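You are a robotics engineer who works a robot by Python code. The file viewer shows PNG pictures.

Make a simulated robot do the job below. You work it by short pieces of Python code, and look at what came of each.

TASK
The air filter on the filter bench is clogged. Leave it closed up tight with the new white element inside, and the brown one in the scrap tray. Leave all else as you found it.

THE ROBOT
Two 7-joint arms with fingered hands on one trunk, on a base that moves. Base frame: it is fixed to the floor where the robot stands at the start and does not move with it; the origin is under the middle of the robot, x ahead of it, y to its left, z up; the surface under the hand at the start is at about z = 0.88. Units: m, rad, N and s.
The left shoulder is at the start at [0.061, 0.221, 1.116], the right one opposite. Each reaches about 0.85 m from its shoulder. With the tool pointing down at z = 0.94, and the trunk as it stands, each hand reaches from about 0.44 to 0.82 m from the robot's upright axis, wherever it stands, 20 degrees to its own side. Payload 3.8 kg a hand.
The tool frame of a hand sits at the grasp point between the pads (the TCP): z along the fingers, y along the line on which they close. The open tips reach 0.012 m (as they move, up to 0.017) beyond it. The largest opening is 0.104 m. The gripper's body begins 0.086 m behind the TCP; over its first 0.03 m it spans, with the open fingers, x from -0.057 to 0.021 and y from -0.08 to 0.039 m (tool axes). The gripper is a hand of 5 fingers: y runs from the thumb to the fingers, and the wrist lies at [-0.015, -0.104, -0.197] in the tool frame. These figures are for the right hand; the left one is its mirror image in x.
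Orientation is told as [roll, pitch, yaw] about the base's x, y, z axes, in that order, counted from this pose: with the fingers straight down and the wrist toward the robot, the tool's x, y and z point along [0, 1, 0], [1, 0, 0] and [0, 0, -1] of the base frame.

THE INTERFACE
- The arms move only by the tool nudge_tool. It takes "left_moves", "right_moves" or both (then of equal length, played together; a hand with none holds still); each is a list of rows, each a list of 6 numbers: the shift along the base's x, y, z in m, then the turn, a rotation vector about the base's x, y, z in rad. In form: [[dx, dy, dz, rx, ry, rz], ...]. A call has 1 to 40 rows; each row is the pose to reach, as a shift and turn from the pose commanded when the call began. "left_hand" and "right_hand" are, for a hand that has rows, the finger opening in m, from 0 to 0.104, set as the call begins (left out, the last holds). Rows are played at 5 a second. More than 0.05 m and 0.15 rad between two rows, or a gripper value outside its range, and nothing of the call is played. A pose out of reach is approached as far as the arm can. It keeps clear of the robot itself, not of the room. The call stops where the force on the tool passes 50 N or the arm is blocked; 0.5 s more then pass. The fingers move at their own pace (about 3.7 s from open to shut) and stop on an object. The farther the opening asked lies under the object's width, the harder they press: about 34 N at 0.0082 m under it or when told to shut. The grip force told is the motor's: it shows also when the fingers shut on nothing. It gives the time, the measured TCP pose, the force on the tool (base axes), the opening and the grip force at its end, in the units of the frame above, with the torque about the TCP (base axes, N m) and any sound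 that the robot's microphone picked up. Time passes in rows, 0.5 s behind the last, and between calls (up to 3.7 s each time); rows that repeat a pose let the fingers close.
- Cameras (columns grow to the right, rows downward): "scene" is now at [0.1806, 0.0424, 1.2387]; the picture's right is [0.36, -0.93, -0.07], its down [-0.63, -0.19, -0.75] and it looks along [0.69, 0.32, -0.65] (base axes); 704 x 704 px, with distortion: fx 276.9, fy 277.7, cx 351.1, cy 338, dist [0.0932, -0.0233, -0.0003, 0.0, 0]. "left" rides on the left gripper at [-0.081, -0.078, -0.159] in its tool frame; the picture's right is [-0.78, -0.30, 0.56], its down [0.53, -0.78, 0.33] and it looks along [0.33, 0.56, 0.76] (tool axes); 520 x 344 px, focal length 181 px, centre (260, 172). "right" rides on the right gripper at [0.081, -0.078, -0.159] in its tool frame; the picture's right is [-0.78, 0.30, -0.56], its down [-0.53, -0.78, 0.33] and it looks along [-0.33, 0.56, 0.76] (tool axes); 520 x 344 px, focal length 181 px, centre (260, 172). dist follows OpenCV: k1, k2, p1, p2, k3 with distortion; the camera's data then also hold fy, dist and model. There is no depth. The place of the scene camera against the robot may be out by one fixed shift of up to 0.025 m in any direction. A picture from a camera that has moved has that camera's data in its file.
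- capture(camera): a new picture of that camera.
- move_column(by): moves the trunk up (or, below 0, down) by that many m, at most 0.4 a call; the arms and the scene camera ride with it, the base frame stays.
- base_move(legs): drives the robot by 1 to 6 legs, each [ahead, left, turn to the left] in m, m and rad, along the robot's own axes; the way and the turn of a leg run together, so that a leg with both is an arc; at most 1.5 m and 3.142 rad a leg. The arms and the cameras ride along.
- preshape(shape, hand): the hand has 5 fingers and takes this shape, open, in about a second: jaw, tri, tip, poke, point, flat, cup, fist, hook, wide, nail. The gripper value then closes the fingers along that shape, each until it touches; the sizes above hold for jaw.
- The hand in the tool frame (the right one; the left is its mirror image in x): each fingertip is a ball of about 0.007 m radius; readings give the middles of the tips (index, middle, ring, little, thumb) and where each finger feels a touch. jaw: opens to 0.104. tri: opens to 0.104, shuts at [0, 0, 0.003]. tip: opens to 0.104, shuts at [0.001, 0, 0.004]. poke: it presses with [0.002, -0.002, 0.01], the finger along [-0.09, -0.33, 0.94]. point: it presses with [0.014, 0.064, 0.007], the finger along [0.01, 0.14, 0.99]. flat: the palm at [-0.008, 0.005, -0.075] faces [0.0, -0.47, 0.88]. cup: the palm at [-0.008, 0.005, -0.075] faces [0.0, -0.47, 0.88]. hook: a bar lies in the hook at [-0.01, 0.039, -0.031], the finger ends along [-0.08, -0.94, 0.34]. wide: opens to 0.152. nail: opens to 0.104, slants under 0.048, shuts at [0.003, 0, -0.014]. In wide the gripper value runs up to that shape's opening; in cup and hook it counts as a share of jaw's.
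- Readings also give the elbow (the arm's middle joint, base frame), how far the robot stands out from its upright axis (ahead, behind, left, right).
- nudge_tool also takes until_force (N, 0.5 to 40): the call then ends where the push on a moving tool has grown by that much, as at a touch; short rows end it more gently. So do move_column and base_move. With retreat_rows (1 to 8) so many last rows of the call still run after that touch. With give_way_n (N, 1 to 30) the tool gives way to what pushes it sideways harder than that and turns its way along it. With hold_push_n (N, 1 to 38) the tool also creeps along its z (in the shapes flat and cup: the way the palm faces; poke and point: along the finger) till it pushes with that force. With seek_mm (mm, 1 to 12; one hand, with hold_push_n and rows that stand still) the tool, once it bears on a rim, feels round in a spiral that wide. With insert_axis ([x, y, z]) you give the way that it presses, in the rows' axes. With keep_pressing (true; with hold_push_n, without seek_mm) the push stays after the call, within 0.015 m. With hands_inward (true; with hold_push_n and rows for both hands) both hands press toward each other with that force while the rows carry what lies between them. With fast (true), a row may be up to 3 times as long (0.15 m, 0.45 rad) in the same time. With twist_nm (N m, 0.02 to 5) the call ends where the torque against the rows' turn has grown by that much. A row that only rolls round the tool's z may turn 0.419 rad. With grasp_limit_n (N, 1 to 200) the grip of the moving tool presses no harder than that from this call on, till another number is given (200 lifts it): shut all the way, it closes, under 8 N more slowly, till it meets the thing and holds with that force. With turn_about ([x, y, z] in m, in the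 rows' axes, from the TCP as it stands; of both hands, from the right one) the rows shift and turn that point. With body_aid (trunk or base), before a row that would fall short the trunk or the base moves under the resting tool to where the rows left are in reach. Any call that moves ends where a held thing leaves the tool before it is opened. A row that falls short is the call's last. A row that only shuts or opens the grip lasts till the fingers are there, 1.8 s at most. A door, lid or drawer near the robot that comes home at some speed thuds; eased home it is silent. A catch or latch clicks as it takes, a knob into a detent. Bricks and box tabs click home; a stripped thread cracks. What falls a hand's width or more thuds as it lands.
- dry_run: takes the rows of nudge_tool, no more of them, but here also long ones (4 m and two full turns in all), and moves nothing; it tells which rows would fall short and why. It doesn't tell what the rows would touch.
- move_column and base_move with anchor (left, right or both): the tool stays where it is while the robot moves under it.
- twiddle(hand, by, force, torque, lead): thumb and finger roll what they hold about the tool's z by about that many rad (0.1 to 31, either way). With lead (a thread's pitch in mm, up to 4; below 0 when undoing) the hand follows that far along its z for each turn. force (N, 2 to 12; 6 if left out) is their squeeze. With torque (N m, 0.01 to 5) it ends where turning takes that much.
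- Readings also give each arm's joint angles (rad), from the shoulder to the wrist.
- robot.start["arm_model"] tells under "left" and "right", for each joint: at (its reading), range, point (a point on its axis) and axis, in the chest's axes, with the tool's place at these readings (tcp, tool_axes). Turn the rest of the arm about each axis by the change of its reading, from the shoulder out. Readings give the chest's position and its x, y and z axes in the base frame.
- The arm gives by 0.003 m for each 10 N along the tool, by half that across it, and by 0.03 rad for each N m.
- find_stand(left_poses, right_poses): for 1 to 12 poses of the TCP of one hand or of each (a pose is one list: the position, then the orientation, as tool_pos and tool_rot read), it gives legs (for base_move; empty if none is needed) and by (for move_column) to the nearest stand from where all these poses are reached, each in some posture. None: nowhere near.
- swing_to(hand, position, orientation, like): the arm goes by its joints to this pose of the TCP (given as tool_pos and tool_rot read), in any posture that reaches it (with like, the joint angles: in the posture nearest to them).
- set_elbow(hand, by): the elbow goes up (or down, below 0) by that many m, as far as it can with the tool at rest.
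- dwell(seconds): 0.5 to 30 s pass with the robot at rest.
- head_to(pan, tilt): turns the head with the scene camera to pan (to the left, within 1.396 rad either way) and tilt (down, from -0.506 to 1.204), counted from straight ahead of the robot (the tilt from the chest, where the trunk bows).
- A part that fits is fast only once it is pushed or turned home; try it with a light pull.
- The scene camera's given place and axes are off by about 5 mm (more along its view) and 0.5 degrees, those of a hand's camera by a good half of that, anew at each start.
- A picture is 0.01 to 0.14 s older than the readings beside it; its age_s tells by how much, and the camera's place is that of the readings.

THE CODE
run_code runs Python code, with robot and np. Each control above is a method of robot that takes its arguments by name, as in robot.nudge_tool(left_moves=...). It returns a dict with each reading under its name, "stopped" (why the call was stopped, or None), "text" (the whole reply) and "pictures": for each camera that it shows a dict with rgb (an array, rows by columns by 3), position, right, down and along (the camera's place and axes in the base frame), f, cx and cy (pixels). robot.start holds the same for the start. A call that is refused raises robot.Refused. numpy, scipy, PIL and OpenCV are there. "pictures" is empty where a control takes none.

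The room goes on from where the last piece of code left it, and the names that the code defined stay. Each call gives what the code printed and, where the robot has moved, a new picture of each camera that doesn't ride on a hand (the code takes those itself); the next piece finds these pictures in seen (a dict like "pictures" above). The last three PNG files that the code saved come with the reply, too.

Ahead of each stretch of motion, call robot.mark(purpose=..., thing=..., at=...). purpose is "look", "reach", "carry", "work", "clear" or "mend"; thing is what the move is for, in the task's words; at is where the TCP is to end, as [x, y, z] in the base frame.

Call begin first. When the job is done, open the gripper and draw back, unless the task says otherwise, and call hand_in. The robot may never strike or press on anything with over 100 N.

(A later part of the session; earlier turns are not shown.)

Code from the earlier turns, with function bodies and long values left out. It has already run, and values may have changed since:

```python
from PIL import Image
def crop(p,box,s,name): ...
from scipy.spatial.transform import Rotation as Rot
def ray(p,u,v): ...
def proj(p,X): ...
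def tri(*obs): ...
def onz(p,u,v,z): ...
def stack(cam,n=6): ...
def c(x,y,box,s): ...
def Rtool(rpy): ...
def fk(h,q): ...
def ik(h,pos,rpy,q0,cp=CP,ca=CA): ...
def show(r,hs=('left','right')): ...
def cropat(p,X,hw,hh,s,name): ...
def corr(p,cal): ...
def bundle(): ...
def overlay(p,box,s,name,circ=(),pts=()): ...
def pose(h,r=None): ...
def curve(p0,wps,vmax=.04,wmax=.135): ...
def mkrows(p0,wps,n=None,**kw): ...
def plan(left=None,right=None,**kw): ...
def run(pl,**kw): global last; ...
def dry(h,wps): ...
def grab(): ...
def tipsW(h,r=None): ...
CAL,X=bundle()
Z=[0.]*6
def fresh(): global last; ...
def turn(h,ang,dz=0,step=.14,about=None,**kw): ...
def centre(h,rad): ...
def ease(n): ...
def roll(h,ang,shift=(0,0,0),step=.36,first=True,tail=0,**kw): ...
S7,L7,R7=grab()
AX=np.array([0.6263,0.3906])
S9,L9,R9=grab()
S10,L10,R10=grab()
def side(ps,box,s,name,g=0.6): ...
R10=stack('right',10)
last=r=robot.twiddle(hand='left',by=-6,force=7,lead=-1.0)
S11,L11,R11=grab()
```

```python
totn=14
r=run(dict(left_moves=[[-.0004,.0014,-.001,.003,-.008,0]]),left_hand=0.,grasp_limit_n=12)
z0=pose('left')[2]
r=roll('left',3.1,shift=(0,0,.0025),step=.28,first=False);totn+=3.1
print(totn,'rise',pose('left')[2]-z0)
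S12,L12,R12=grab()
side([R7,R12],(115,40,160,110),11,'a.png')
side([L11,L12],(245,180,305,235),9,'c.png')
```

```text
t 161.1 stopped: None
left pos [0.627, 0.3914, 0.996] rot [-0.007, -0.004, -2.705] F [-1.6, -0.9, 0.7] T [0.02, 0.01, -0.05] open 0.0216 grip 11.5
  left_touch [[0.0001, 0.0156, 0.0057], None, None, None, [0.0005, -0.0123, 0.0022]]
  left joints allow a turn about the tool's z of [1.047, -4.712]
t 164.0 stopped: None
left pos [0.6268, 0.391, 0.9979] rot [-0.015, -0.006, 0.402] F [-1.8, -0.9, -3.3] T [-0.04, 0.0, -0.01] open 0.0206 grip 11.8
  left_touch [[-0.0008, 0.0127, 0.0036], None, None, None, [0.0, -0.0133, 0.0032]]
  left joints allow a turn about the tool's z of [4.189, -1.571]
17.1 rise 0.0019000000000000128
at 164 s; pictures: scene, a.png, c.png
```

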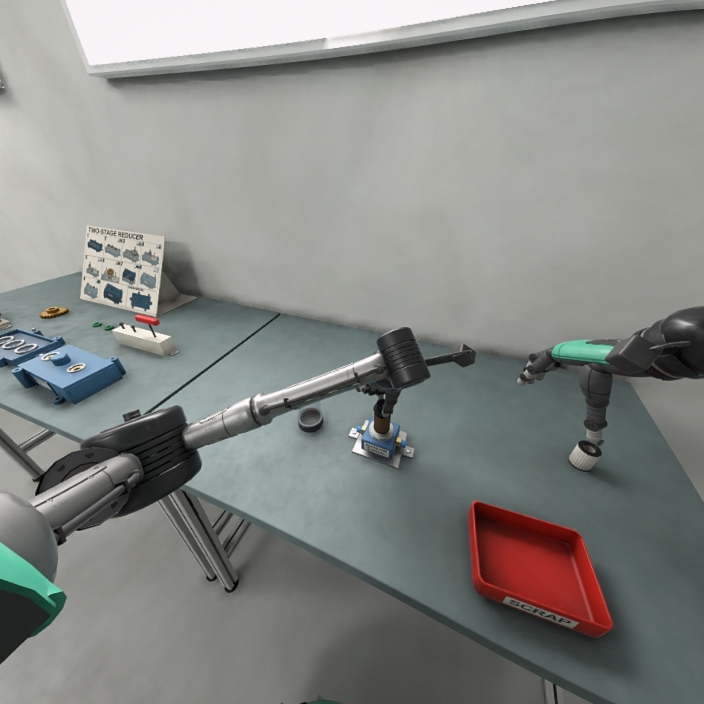

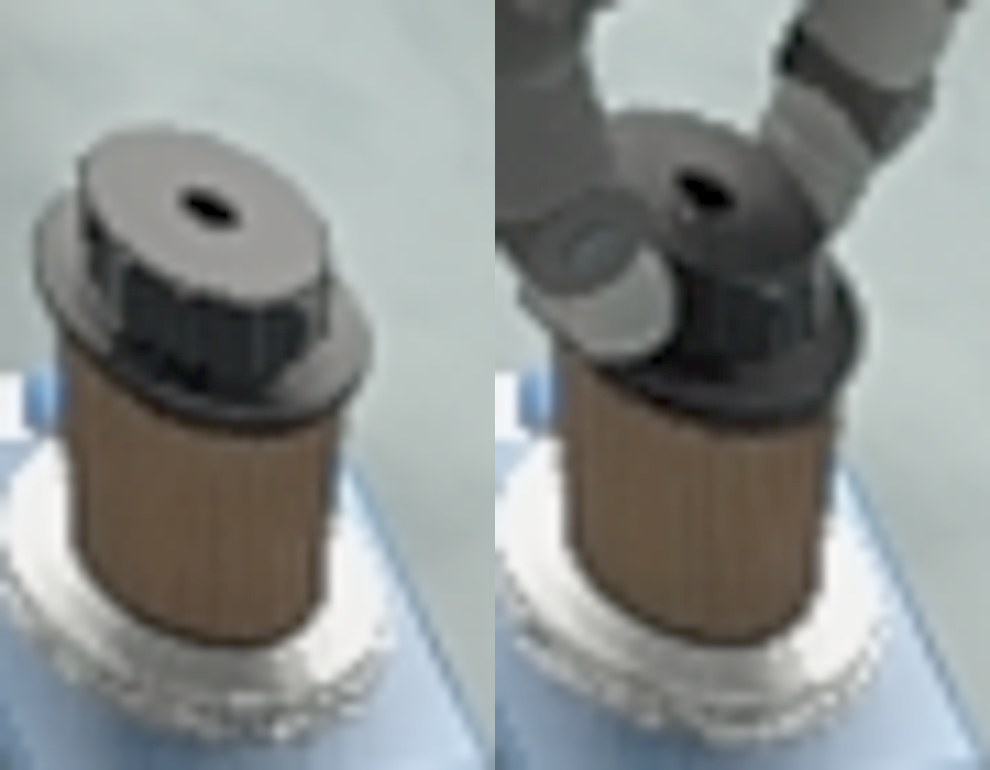

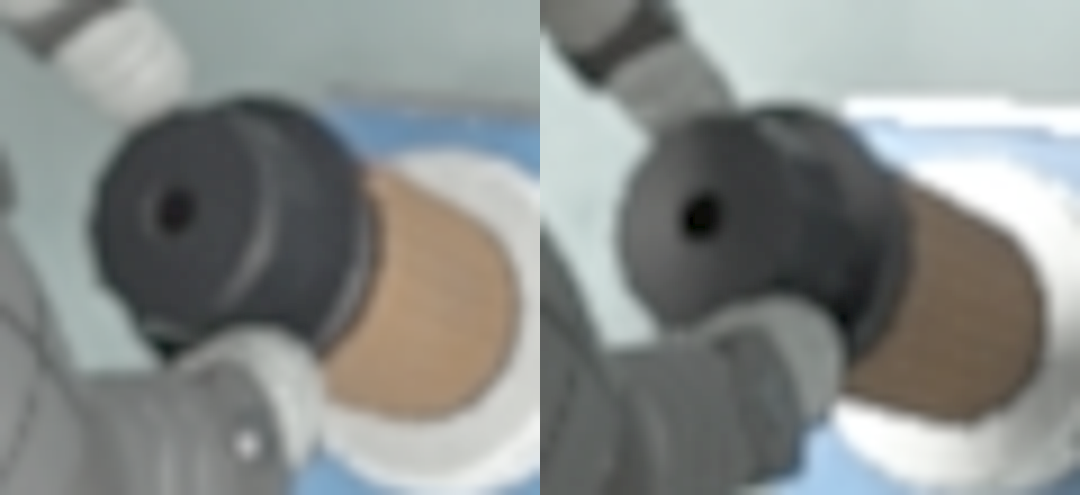

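```python
def roll(h,ang,shift=(0,0,0),step=.36,first=True,tail=0,tilt=(0,0),**kw):
    n=int(np.ceil(abs(ang)/step+.9));T_=Rot.from_rotvec([*tilt,0])
    rows=([[0,0,0,*tilt,0]] if first else [])+[[*(np.array(shift)*f).tolist(),*(Rot.from_rotvec([0,0,ang*f])*T_).as_rotvec().tolist()] for f in ease(n)]
    rows+=[rows[-1]]*tail
    return run({h+'_moves':rows},**kw)
for k in range(3):
    r=roll('left',-2.9,shift=(-.0004,-.0002,-.0026) if k==0 else (0,0,-.0028),tilt=(.010,.004) if k==0 else (0,0),left_hand=.036)
    z0=pose('left')[2]
    r=roll('left',2.9,shift=(0,0,.0033),step=.28,left_hand=0.,grasp_limit_n=12);totn+=2.9
    print(totn,'rise',pose('left')[2]-z0)
    if r['left_force'][2]>-1.8 or r['stopped']:break
S12,L12,R12=grab()
side([R7,R12],(115,40,160,110),11,'a.png')
side([L11,L12],(245,180,305,235),9,'c.png')
```

```text
t 166.4 stopped: None
left pos [0.6266, 0.3899, 0.9962] rot [0.001, -0.004, -2.506] F [-0.2, 0.1, -0.8] T [-0.01, -0.02, -0.01] open 0.035 grip 0.0
  left joints allow a turn about the tool's z of [1.222, -4.538]
t 169.8 stopped: None
left pos [0.6261, 0.3914, 0.9979] rot [-0.004, -0.006, 0.396] F [0.6, 0.6, -4.1] T [-0.01, -0.03, -0.02] open 0.021 grip 12.3
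  left_touch [[-0.0009, 0.0136, 0.005], None, None, None, [-0.0004, -0.0127, 0.0028]]
  left joints allow a turn about the tool's z of [4.189, -1.571]
20.0 rise 0.0017000000000000348
t 173.9 stopped: None
left pos [0.6248, 0.3908, 0.9979] rot [0.003, -0.008, -2.505] F [-0.3, 0.2, -0.2] T [0.01, 0.02, 0.01] open 0.0352 grip 0.1
  left joints allow a turn about the tool's z of [1.222, -4.538]
t 177.7 stopped: None
left pos [0.6279, 0.39, 0.9988] rot [-0.007, -0.007, 0.397] F [1.7, -2.1, -2.5] T [0.03, -0.03, -0.01] open 0.016 grip 12.0
  left_touch [[0.0001, 0.0127, 0.0057], None, None, None, [-0.0006, -0.0147, 0.0034]]
  left joints allow a turn about the tool's z of [4.189, -1.571]
22.9 rise 0.0009000000000000119
t 181.0 stopped: None
left pos [0.625, 0.3915, 0.9978] rot [0.001, -0.007, -2.501] F [0.1, -0.1, -0.1] T [0.01, -0.01, 0.03] open 0.0347 grip 0.2
  left joints allow a turn about the tool's z of [1.222, -4.538]
t 184.8 stopped: None
left pos [0.6269, 0.3904, 1.0004] rot [-0.003, -0.004, 0.397] F [1.2, -0.2, 0.1] T [0.01, 0.04, -0.01] open 0.0188 grip 5.6
  left_touch [[0.0005, 0.0128, 0.0041], None, None, None, [-0.0001, -0.0127, 0.0045]]
  left joints allow a turn about the tool's z of [4.189, -1.571]
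25.799999999999997 rise 0.0025999999999999357
at 185 s; pictures: scene, a.png, c.png
```

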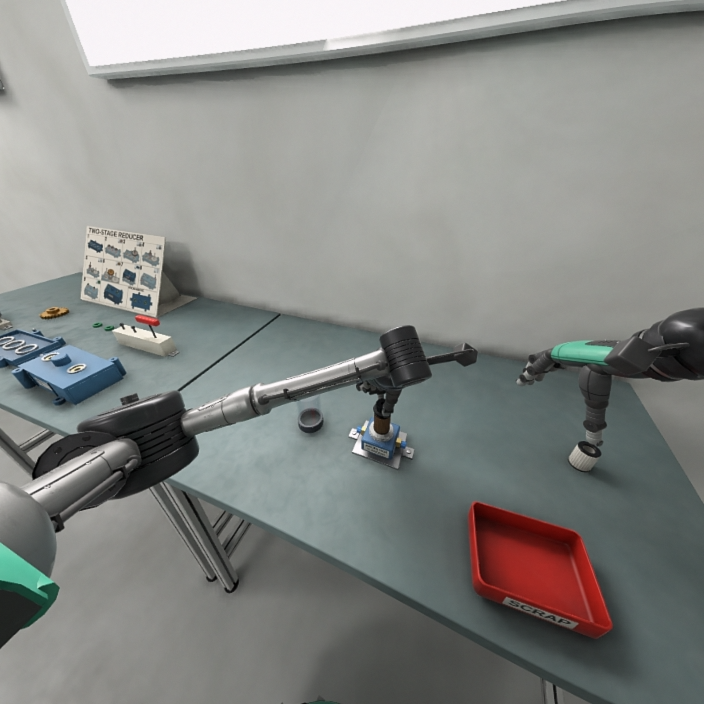

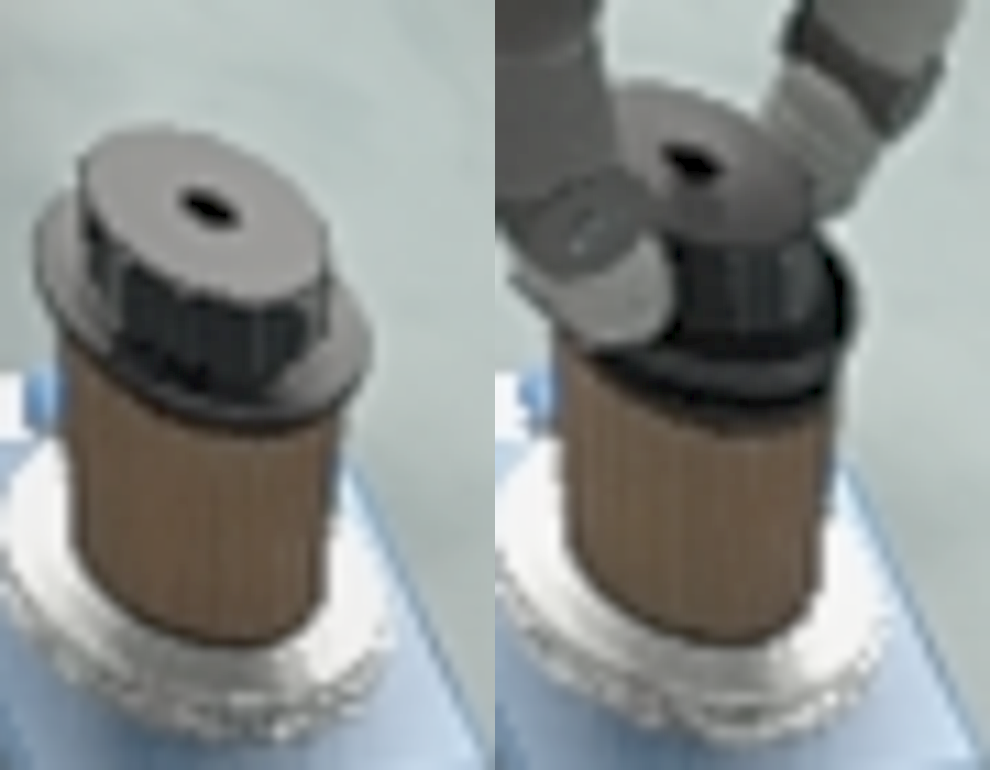

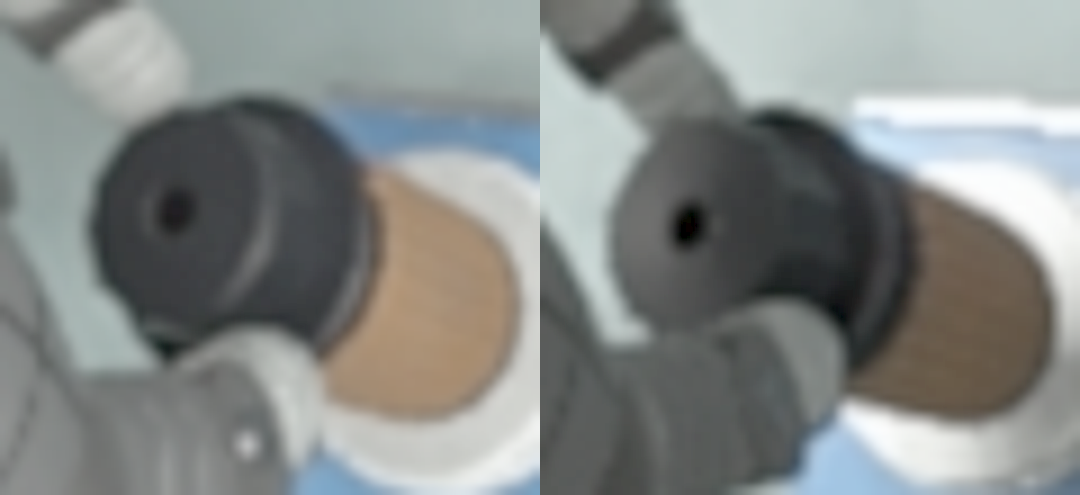

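```python
NUTP=pose('left').copy()
robot.mark(purpose='carry',thing='element nut',at=[*AX,1.035])
r=run(dict(left_moves=[[0,0,z,0,0,0] for z in (.002,.005,.009,.014,.020,.027,.034)]))
S13,L13,R13=grab()
side([R12,R13],(110,10,165,110),9,'a.png')
side([S7,S13],(360,380,405,445),11,'b.png')
side([L12,L13],(240,170,320,245),7,'c.png')
```

```text
t 186.7 stopped: None
left pos [0.6272, 0.3914, 1.0357] rot [0.001, -0.003, 0.396] F [-1.0, 0.3, -1.0] T [-0.02, 0.03, -0.01] open 0.0196 grip 8.2
  left_touch [[0.0004, 0.0132, 0.0037], None, None, None, [0.0014, -0.0137, 0.0027]]
  left joints allow a turn about the tool's z of [4.189, -1.571]
at 187 s; pictures: scene, a.png, b.png, c.png
```

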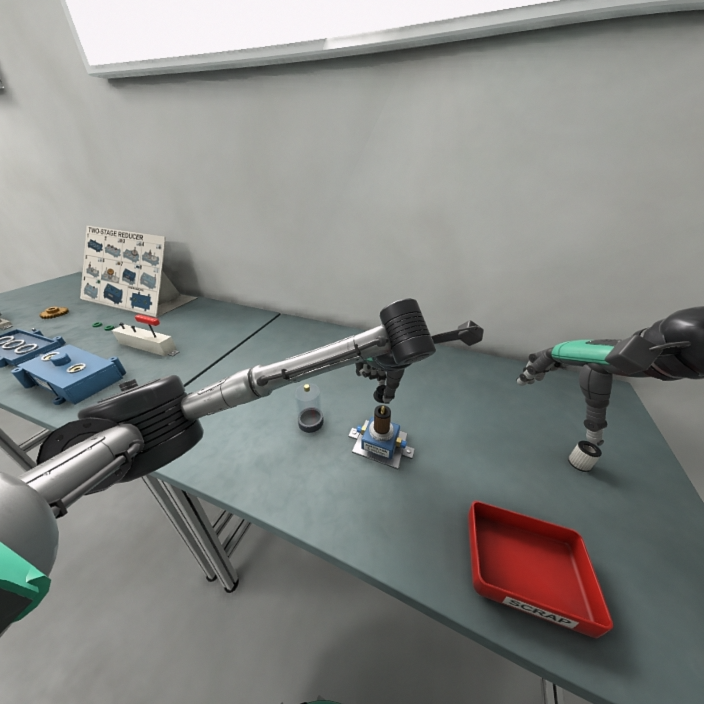

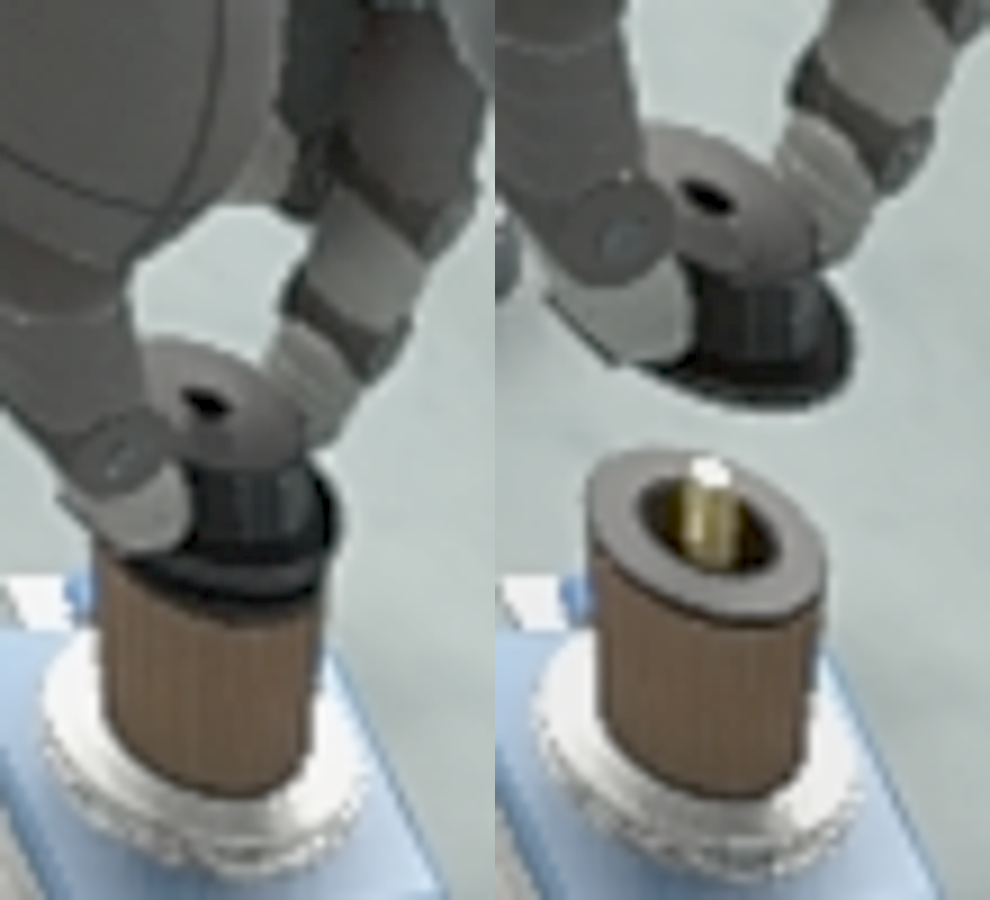

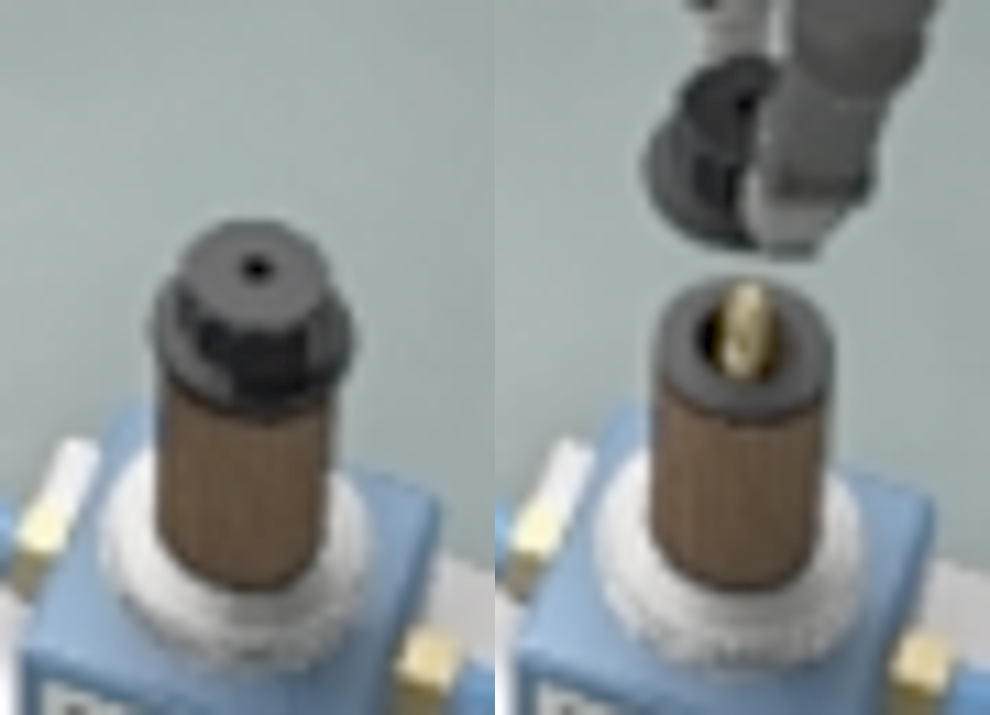

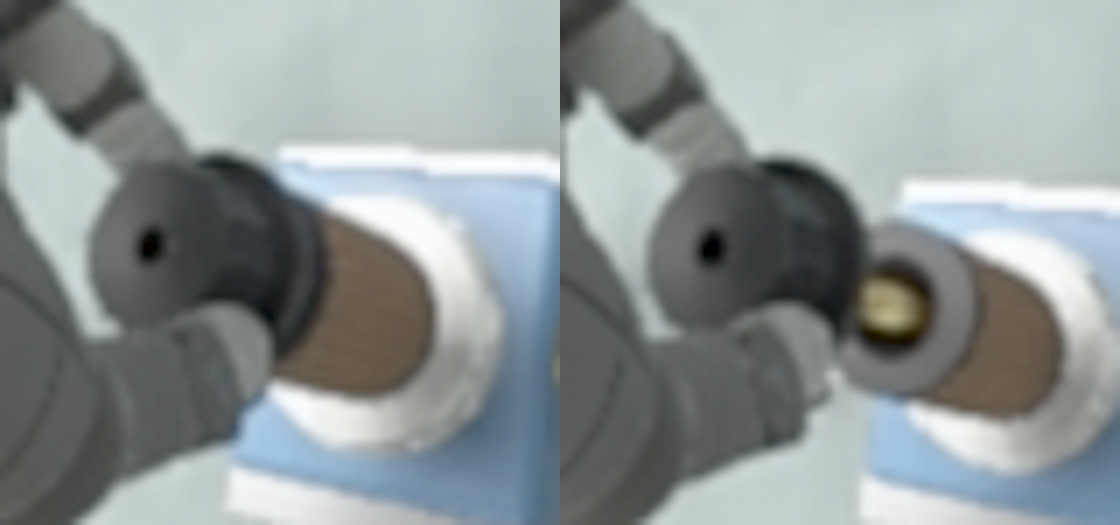

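```python
robot.mark(purpose='reach',thing='brown element',at=[*AX,.968])
last=robot.preshape(shape='tri',hand='right')
pl=plan(left=[[.60,.63,1.06,0,0,-.4]],right=[[.62,.33,1.06,0,0,.57],[*AX,1.02,0,0,.6]],vmax=.03)
d=robot.dry_run(**pl)['text'];print(len(pl['left_moves']),d)
if d.startswith('every'):
    r=run(pl,right_hand=.052);print(r['right_fingertips'])
S14,L14,R14=grab()
circ=[(*AX,.978,.017),(*AX,.987,.003),(*AX,.931,.017)]
overlay(R14,(170,150,310,290),6,'a.png',circ);overlay(L14,(0,0,520,344),2,'b.png',circ)
```

```text
11 every row is in reach
left fingertips at the last pose, as now bent (base frame): [[0.614, 0.623, 1.056], [0.599, 0.638, 1.119], [0.605, 0.655, 1.125], [0.608, 0.666, 1.13], [0.581, 0.637, 1.057]]
right fingertips at the last pose, as now bent (base frame): [[0.669, 0.431, 1.018], [0.68, 0.417, 1.017], [0.634, 0.366, 1.073], [0.639, 0.356, 1.079], [0.577, 0.357, 1.019]]
t 190.4 stopped: None
left pos [0.5963, 0.6271, 1.0607] rot [0.0, 0.002, -0.401] F [0.9, -0.1, -0.4] T [0.0, 0.04, 0.0] open 0.019 grip 5.2
right pos [0.626, 0.3907, 1.0172] rot [0.005, 0.001, 0.598] F [-0.1, -0.2, -0.6] T [0.01, 0.01, -0.02] open 0.0519 grip 0.1
  left_touch [[0.0015, 0.0129, 0.0041], None, None, None, [0.002, -0.0135, 0.0037]]
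  left joints allow a turn about the tool's z of [3.142, -2.618]
  right joints allow a turn about the tool's z of [1.745, -0.175]
[[0.0087, 0.033, 0.0036], [-0.0084, 0.0331, 0.0038], [-0.025, -0.0069, -0.0545], [-0.0369, -0.0077, -0.0607], [0.0003, -0.0344, 0.0026]]
at 190 s; pictures: scene, a.png, b.png
```

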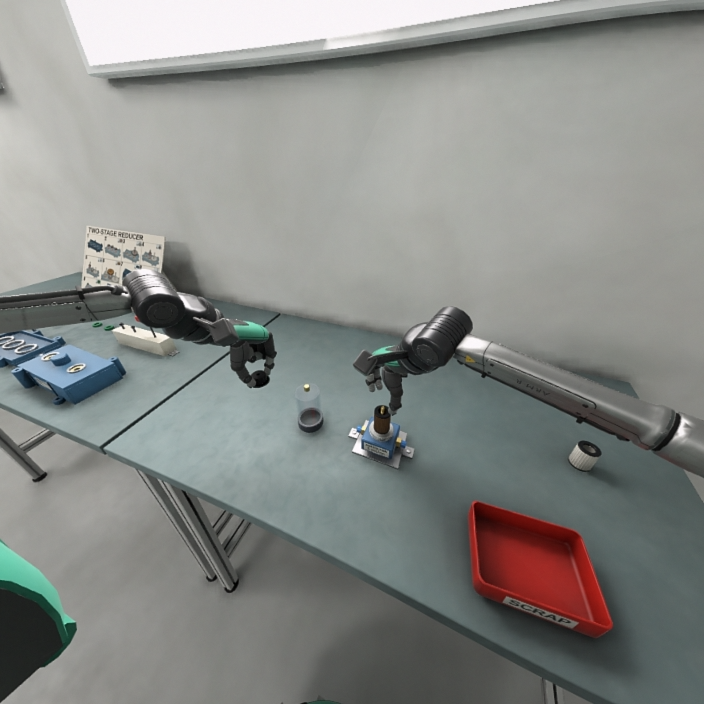

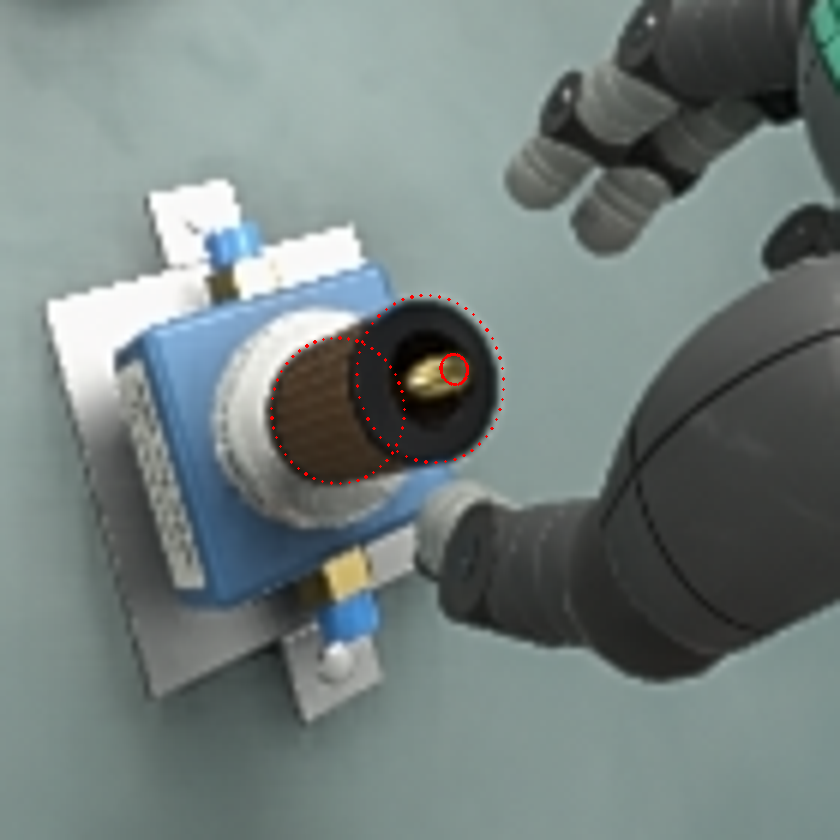

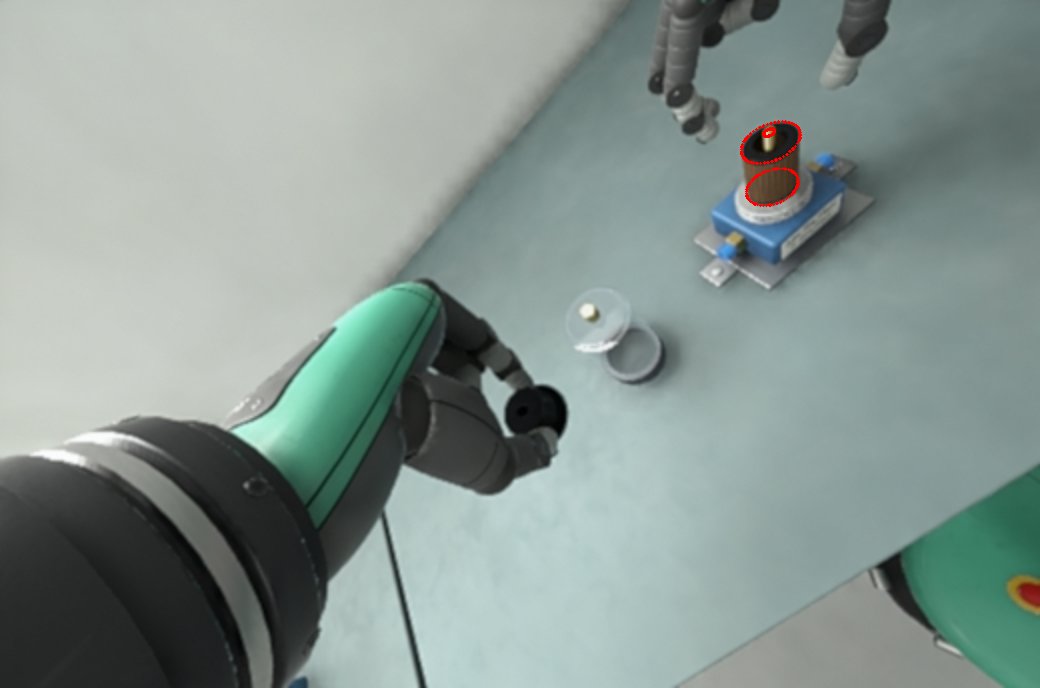

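```python
q=corr(S14,CAL)
tc=np.array([onz(q,u,v,.911) for u,v in [(470,502),(583,533),(612,633),(476,585)]]);print(tc,tc.mean(0))
r=run(plan(right=[[*AX,.965,0,0,.6]],vmax=.015))
r=run(dict(right_moves=[Z]),right_hand=0.,grasp_limit_n=10)
print(centre('right',.0168),r['right_fingertips'])
BRP=pose('right').copy()
S15,L15,R15=grab()
crop(R15,(170,150,310,290),6,'a.png');crop(L15,(320,20,460,160),6,'b.png');side([L13,L15],(240,170,320,245),7,'c.png')
```

```text
[[0.5198 0.2308 0.911 ]
 [0.5111 0.0736 0.911 ]
 [0.3998 0.0913 0.911 ]
 [0.4111 0.2413 0.911 ]] [0.46045 0.15925 0.911  ]
t 191.8 stopped: None
right pos [0.625, 0.3912, 0.968] rot [-0.006, -0.001, 0.598] F [-0.2, 0.0, 0.2] T [0.0, 0.01, 0.02] open 0.0519 grip 0.1
  left_touch [[0.0011, 0.0133, 0.0046], None, None, None, [0.0013, -0.0138, 0.0039]]
  right joints allow a turn about the tool's z of [1.571, -0.175]
t 193.7 stopped: None
right pos [0.6248, 0.3914, 0.9678] rot [-0.007, -0.002, 0.598] F [0.2, 0.0, 0.0] T [0.01, -0.01, 0.0] open 0.027 grip 7.3
  left_mean force [0.3, 0.01, -0.23]
  left_touch [[0.0017, 0.013, 0.0033], None, None, None, [0.0022, -0.0141, 0.0041]]
  right_mean force [0.28, 0.28, 0.31]
  right_touch [[0.0063, 0.0143, 0.0037], [-0.0054, 0.0137, 0.0042], None, None, [-0.0003, -0.0172, 0.0023]]
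  right joints allow a turn about the tool's z of [1.571, -0.175]
(array([ 0.0019, -0.0013]), array([0.6227, 0.3922, 0.9678])) [[0.0093, 0.0171, 0.0047], [-0.0084, 0.019, 0.0023], [-0.0253, -0.0073, -0.06], [-0.0355, -0.0076, -0.0658], [-0.0003, -0.0231, 0.0037]]
at 194 s; pictures: scene, a.png, b.png, c.png
```

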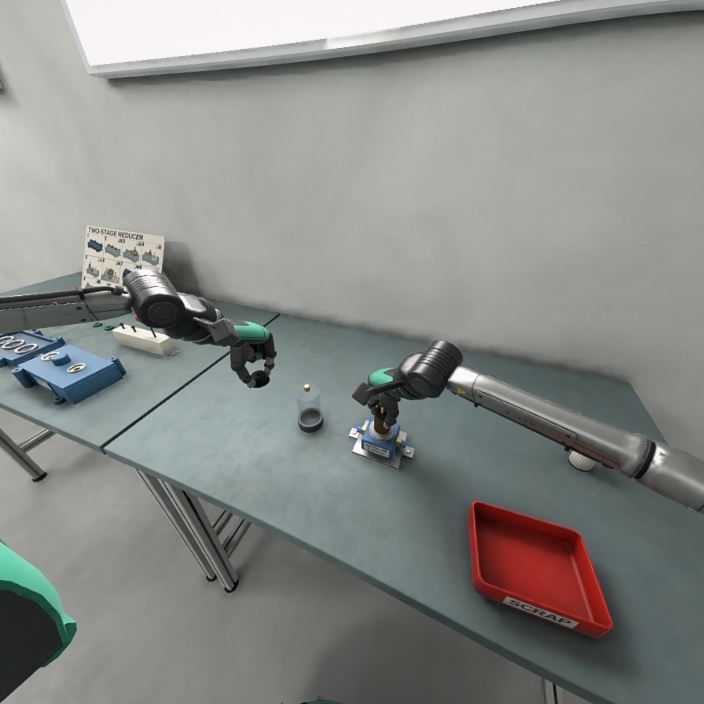

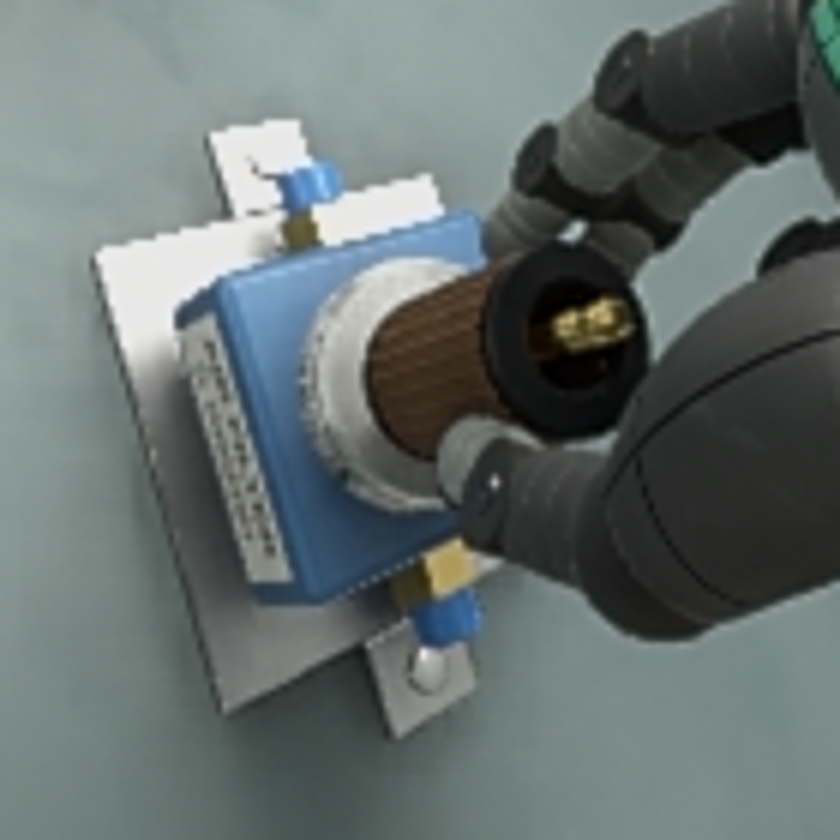

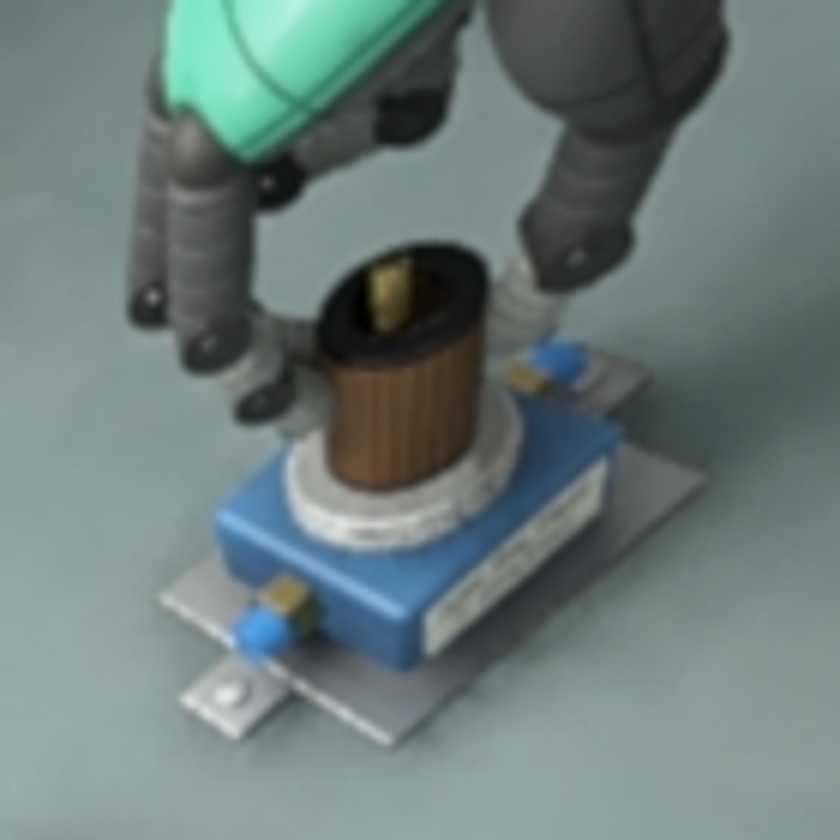

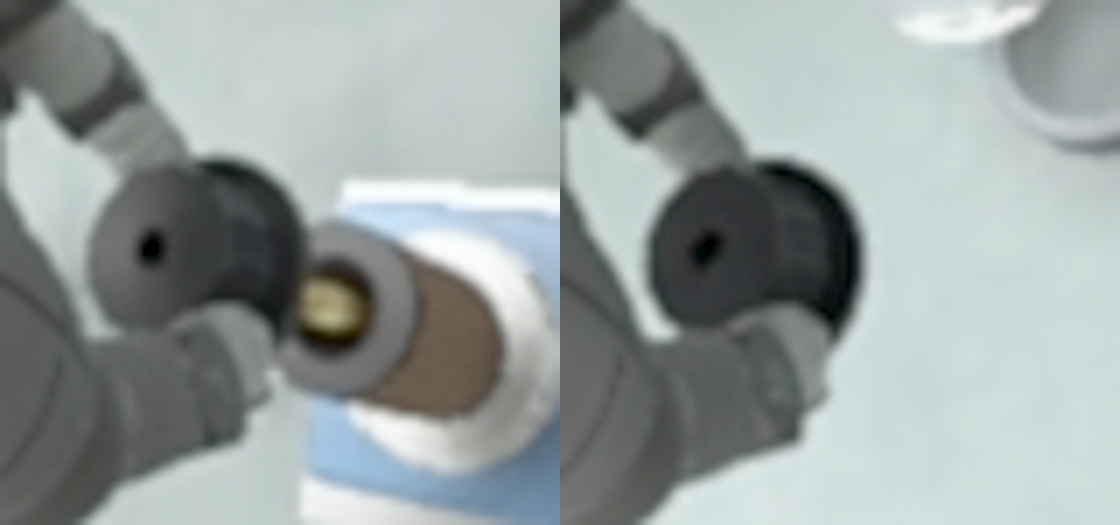

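```python
TR=np.array([.462,.158])
robot.mark(purpose='carry',thing='brown element',at=[*TR,.92])
r=run(dict(right_moves=[[0,0,z,0,0,0] for z in (.004,.012,.024,.038,.053,.067,.076)]))
S16,L16,R16=grab()
if r['right_grasp_force']>3 and not r['stopped'] and r['right_opening']>.02:
    pl=plan(right=[[.57,.31,1.045,0,0,.42],[.475,.18,.995,0,0,.08],[*TR,.96,0,0,0.03],[*TR,.93,0,0,0.03]],vmax=.035)
    d=robot.dry_run(**pl)['text'];print(len(pl['right_moves']),d)
    if d.startswith('every'):
        r=run(pl)
        r=run(dict(right_moves=[[0,0,-.003*i,0,0,0] for i in range(1,8)]),until_force=2)
S17,L17,R17=grab()
crop(L16,(320,0,460,160),5,'a.png');crop(L17,(335,40,445,150),8,'b.png');crop(R17,(0,0,520,344),2,'c.png')
```

```text
t 195.6 stopped: None
right pos [0.6256, 0.3912, 1.0441] rot [-0.005, -0.004, 0.597] F [0.0, 0.3, -0.1] T [0.01, 0.01, 0.03] open 0.0268 grip 7.4
  left_touch [[0.0017, 0.013, 0.0045], None, None, None, [0.0023, -0.0142, 0.0026]]
  right_touch [[0.0062, 0.0145, 0.0035], [-0.0064, 0.0145, 0.0032], None, None, [0.0007, -0.0168, 0.0016]]
  right joints allow a turn about the tool's z of [1.745, -0.175]
11 every row is in reach
right fingertips at the last pose, as now bent (base frame): [[0.48, 0.167, 0.926], [0.482, 0.149, 0.926], [0.459, 0.132, 0.995], [0.458, 0.12, 1.0], [0.439, 0.157, 0.927]]
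t 198.4 stopped: None
right pos [0.4628, 0.1576, 0.9305] rot [-0.003, 0.006, 0.036] F [-0.5, -0.9, -0.6] T [-0.01, 0.01, 0.01] open 0.0263 grip 6.8
  left_touch [[0.0009, 0.0131, 0.0042], None, None, None, [0.0021, -0.014, 0.0041]]
  right_touch [[0.0062, 0.0144, 0.0041], [-0.0069, 0.0145, 0.0043], None, None, [-0.0005, -0.0163, 0.0035]]
  right joints allow a turn about the tool's z of [5.411, -0.698]
t 199.9 stopped: stopped in row 5 (right hand): the force on the tool changed by as much as was asked; the commanded pose now lies on the row's line, as far along as the tool got
right pos [0.4626, 0.1598, 0.922] rot [-0.003, 0.006, 0.036] F [-0.4, -0.8, 0.1] T [0.0, 0.02, 0.01] open 0.0255 grip 9.0
  left_touch [[0.0009, 0.0129, 0.0038], None, None, None, [0.002, -0.0144, 0.0043]]
  right_touch [[0.0056, 0.0139, 0.0042], [-0.0056, 0.0137, 0.0034], None, None, [-0.0003, -0.0167, 0.0026]]
  right joints allow a turn about the tool's z of [5.411, -0.698]
  stopped in row 5 (right hand) the force on the tool changed by as much as was asked; the commanded pose now lies on the row's line, as far along as the tool got
at 200 s; pictures: scene, a.png, b.png, c.png
```

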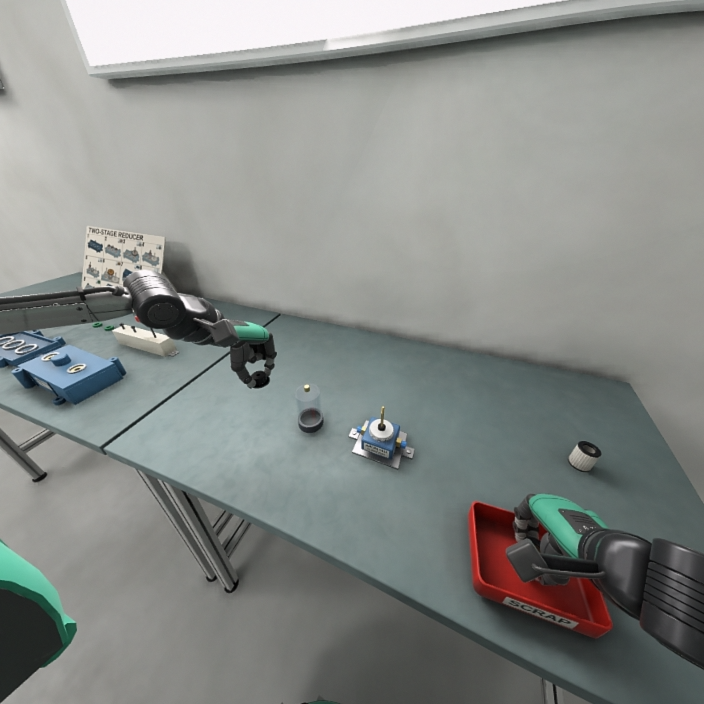

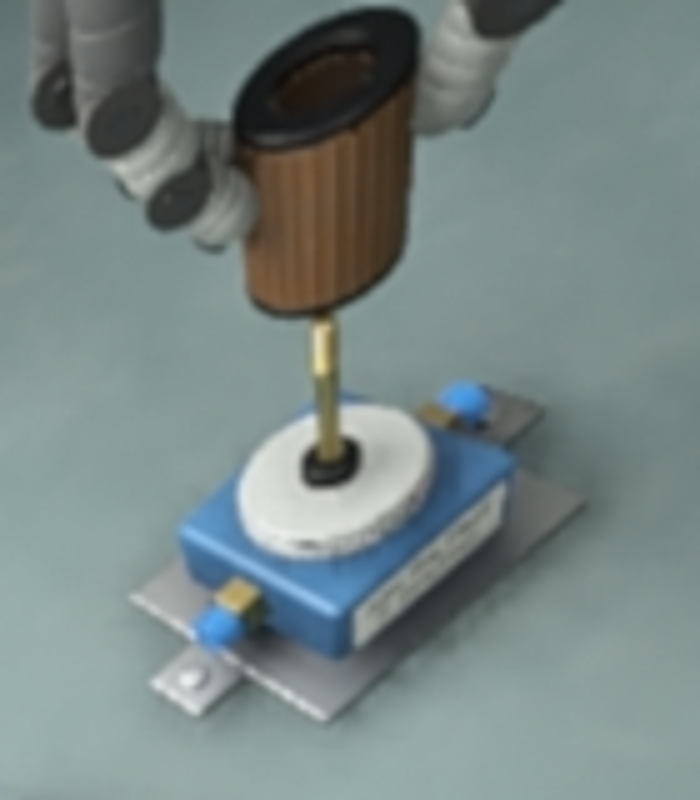

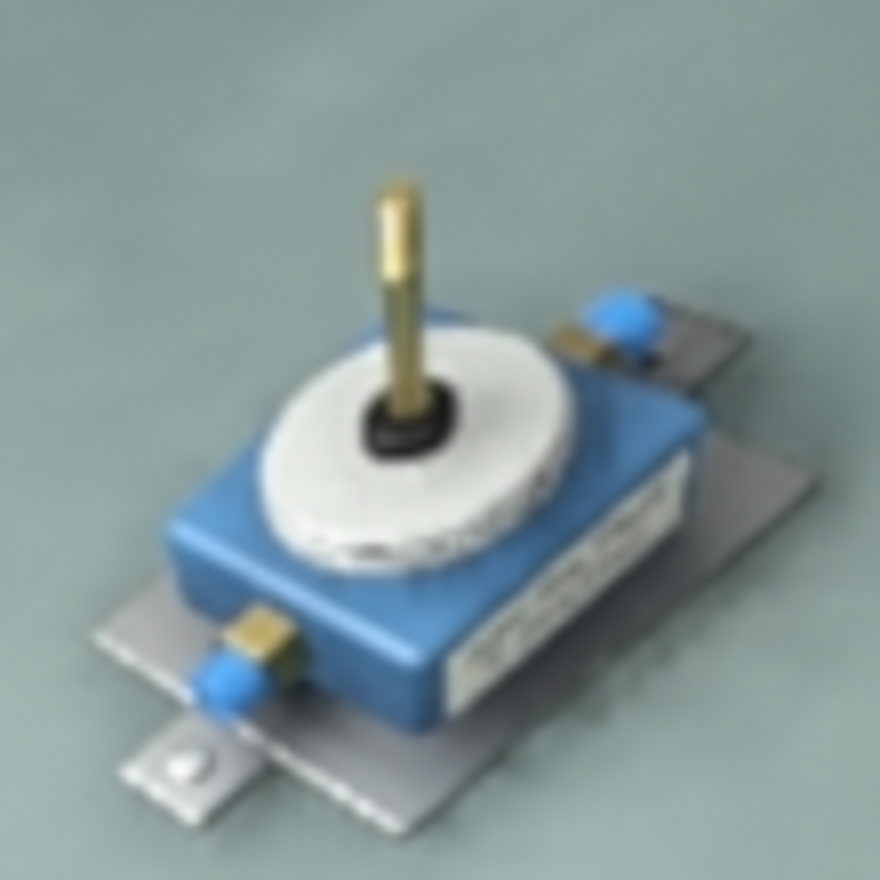

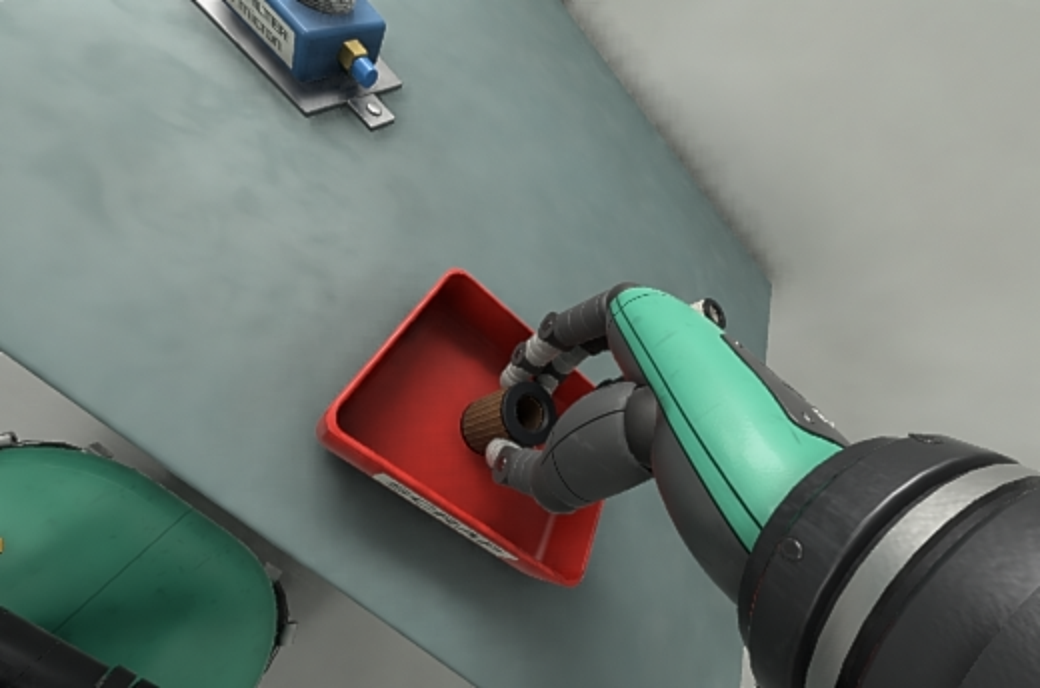

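```python
NEW=np.array([.663,.003]);p=pose('right')
robot.mark(purpose='clear',thing='brown element',at=[*p[:2],.97])
r=run(dict(right_moves=[Z]),right_hand=.05)
robot.mark(purpose='reach',thing='white element',at=[*NEW,.917])
pl=plan(right=[[*p[:2],.955,0,0,.03],[.495,.135,.982,0,0,0],[.63,.028,.982,0,0,-.15],[*NEW,.958,0,0,-.2]],vmax=.035)
d=robot.dry_run(**pl)['text'];print(len(pl['right_moves']),d)
if d.startswith('every'): r=run(pl)
S18,L18,R18=grab()
circ=[(*NEW,.928,.0168),(*NEW,.881,.0168)]
overlay(R18,(170,150,310,290),6,'a.png',circ);crop(S18,(460,400,680,650),4,'b.png')
```

```text
t 201.6 stopped: None
right pos [0.4625, 0.1598, 0.9221] rot [-0.003, 0.004, 0.036] F [0.7, -0.9, 0.0] T [-0.03, 0.0, -0.01] open 0.0498 grip 0.2
  left_mean force [0.15, -0.03, -0.01]
  left_touch [[0.0012, 0.0129, 0.0046], None, None, None, [0.0013, -0.0136, 0.0037]]
  right_mean force [0.08, 0.07, -0.03]
  right joints allow a turn about the tool's z of [5.411, -0.698]
10 every row is in reach
right fingertips at the last pose, as now bent (base frame): [[0.696, 0.002, 0.954], [0.693, -0.015, 0.954], [0.651, -0.023, 1.014], [0.648, -0.033, 1.021], [0.631, 0.007, 0.954]]
t 204.1 stopped: None
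right pos [0.6618, 0.0008, 0.9561] rot [0.004, 0.003, -0.202] F [-0.3, 0.7, 0.0] T [-0.01, -0.01, 0.03] open 0.0498 grip 0.1
  left_touch [[0.0007, 0.0128, 0.0039], None, None, None, [0.0017, -0.0144, 0.0039]]
  right joints allow a turn about the tool's z of [1.745, -0.349]
at 204 s; pictures: scene, a.png, b.png
```

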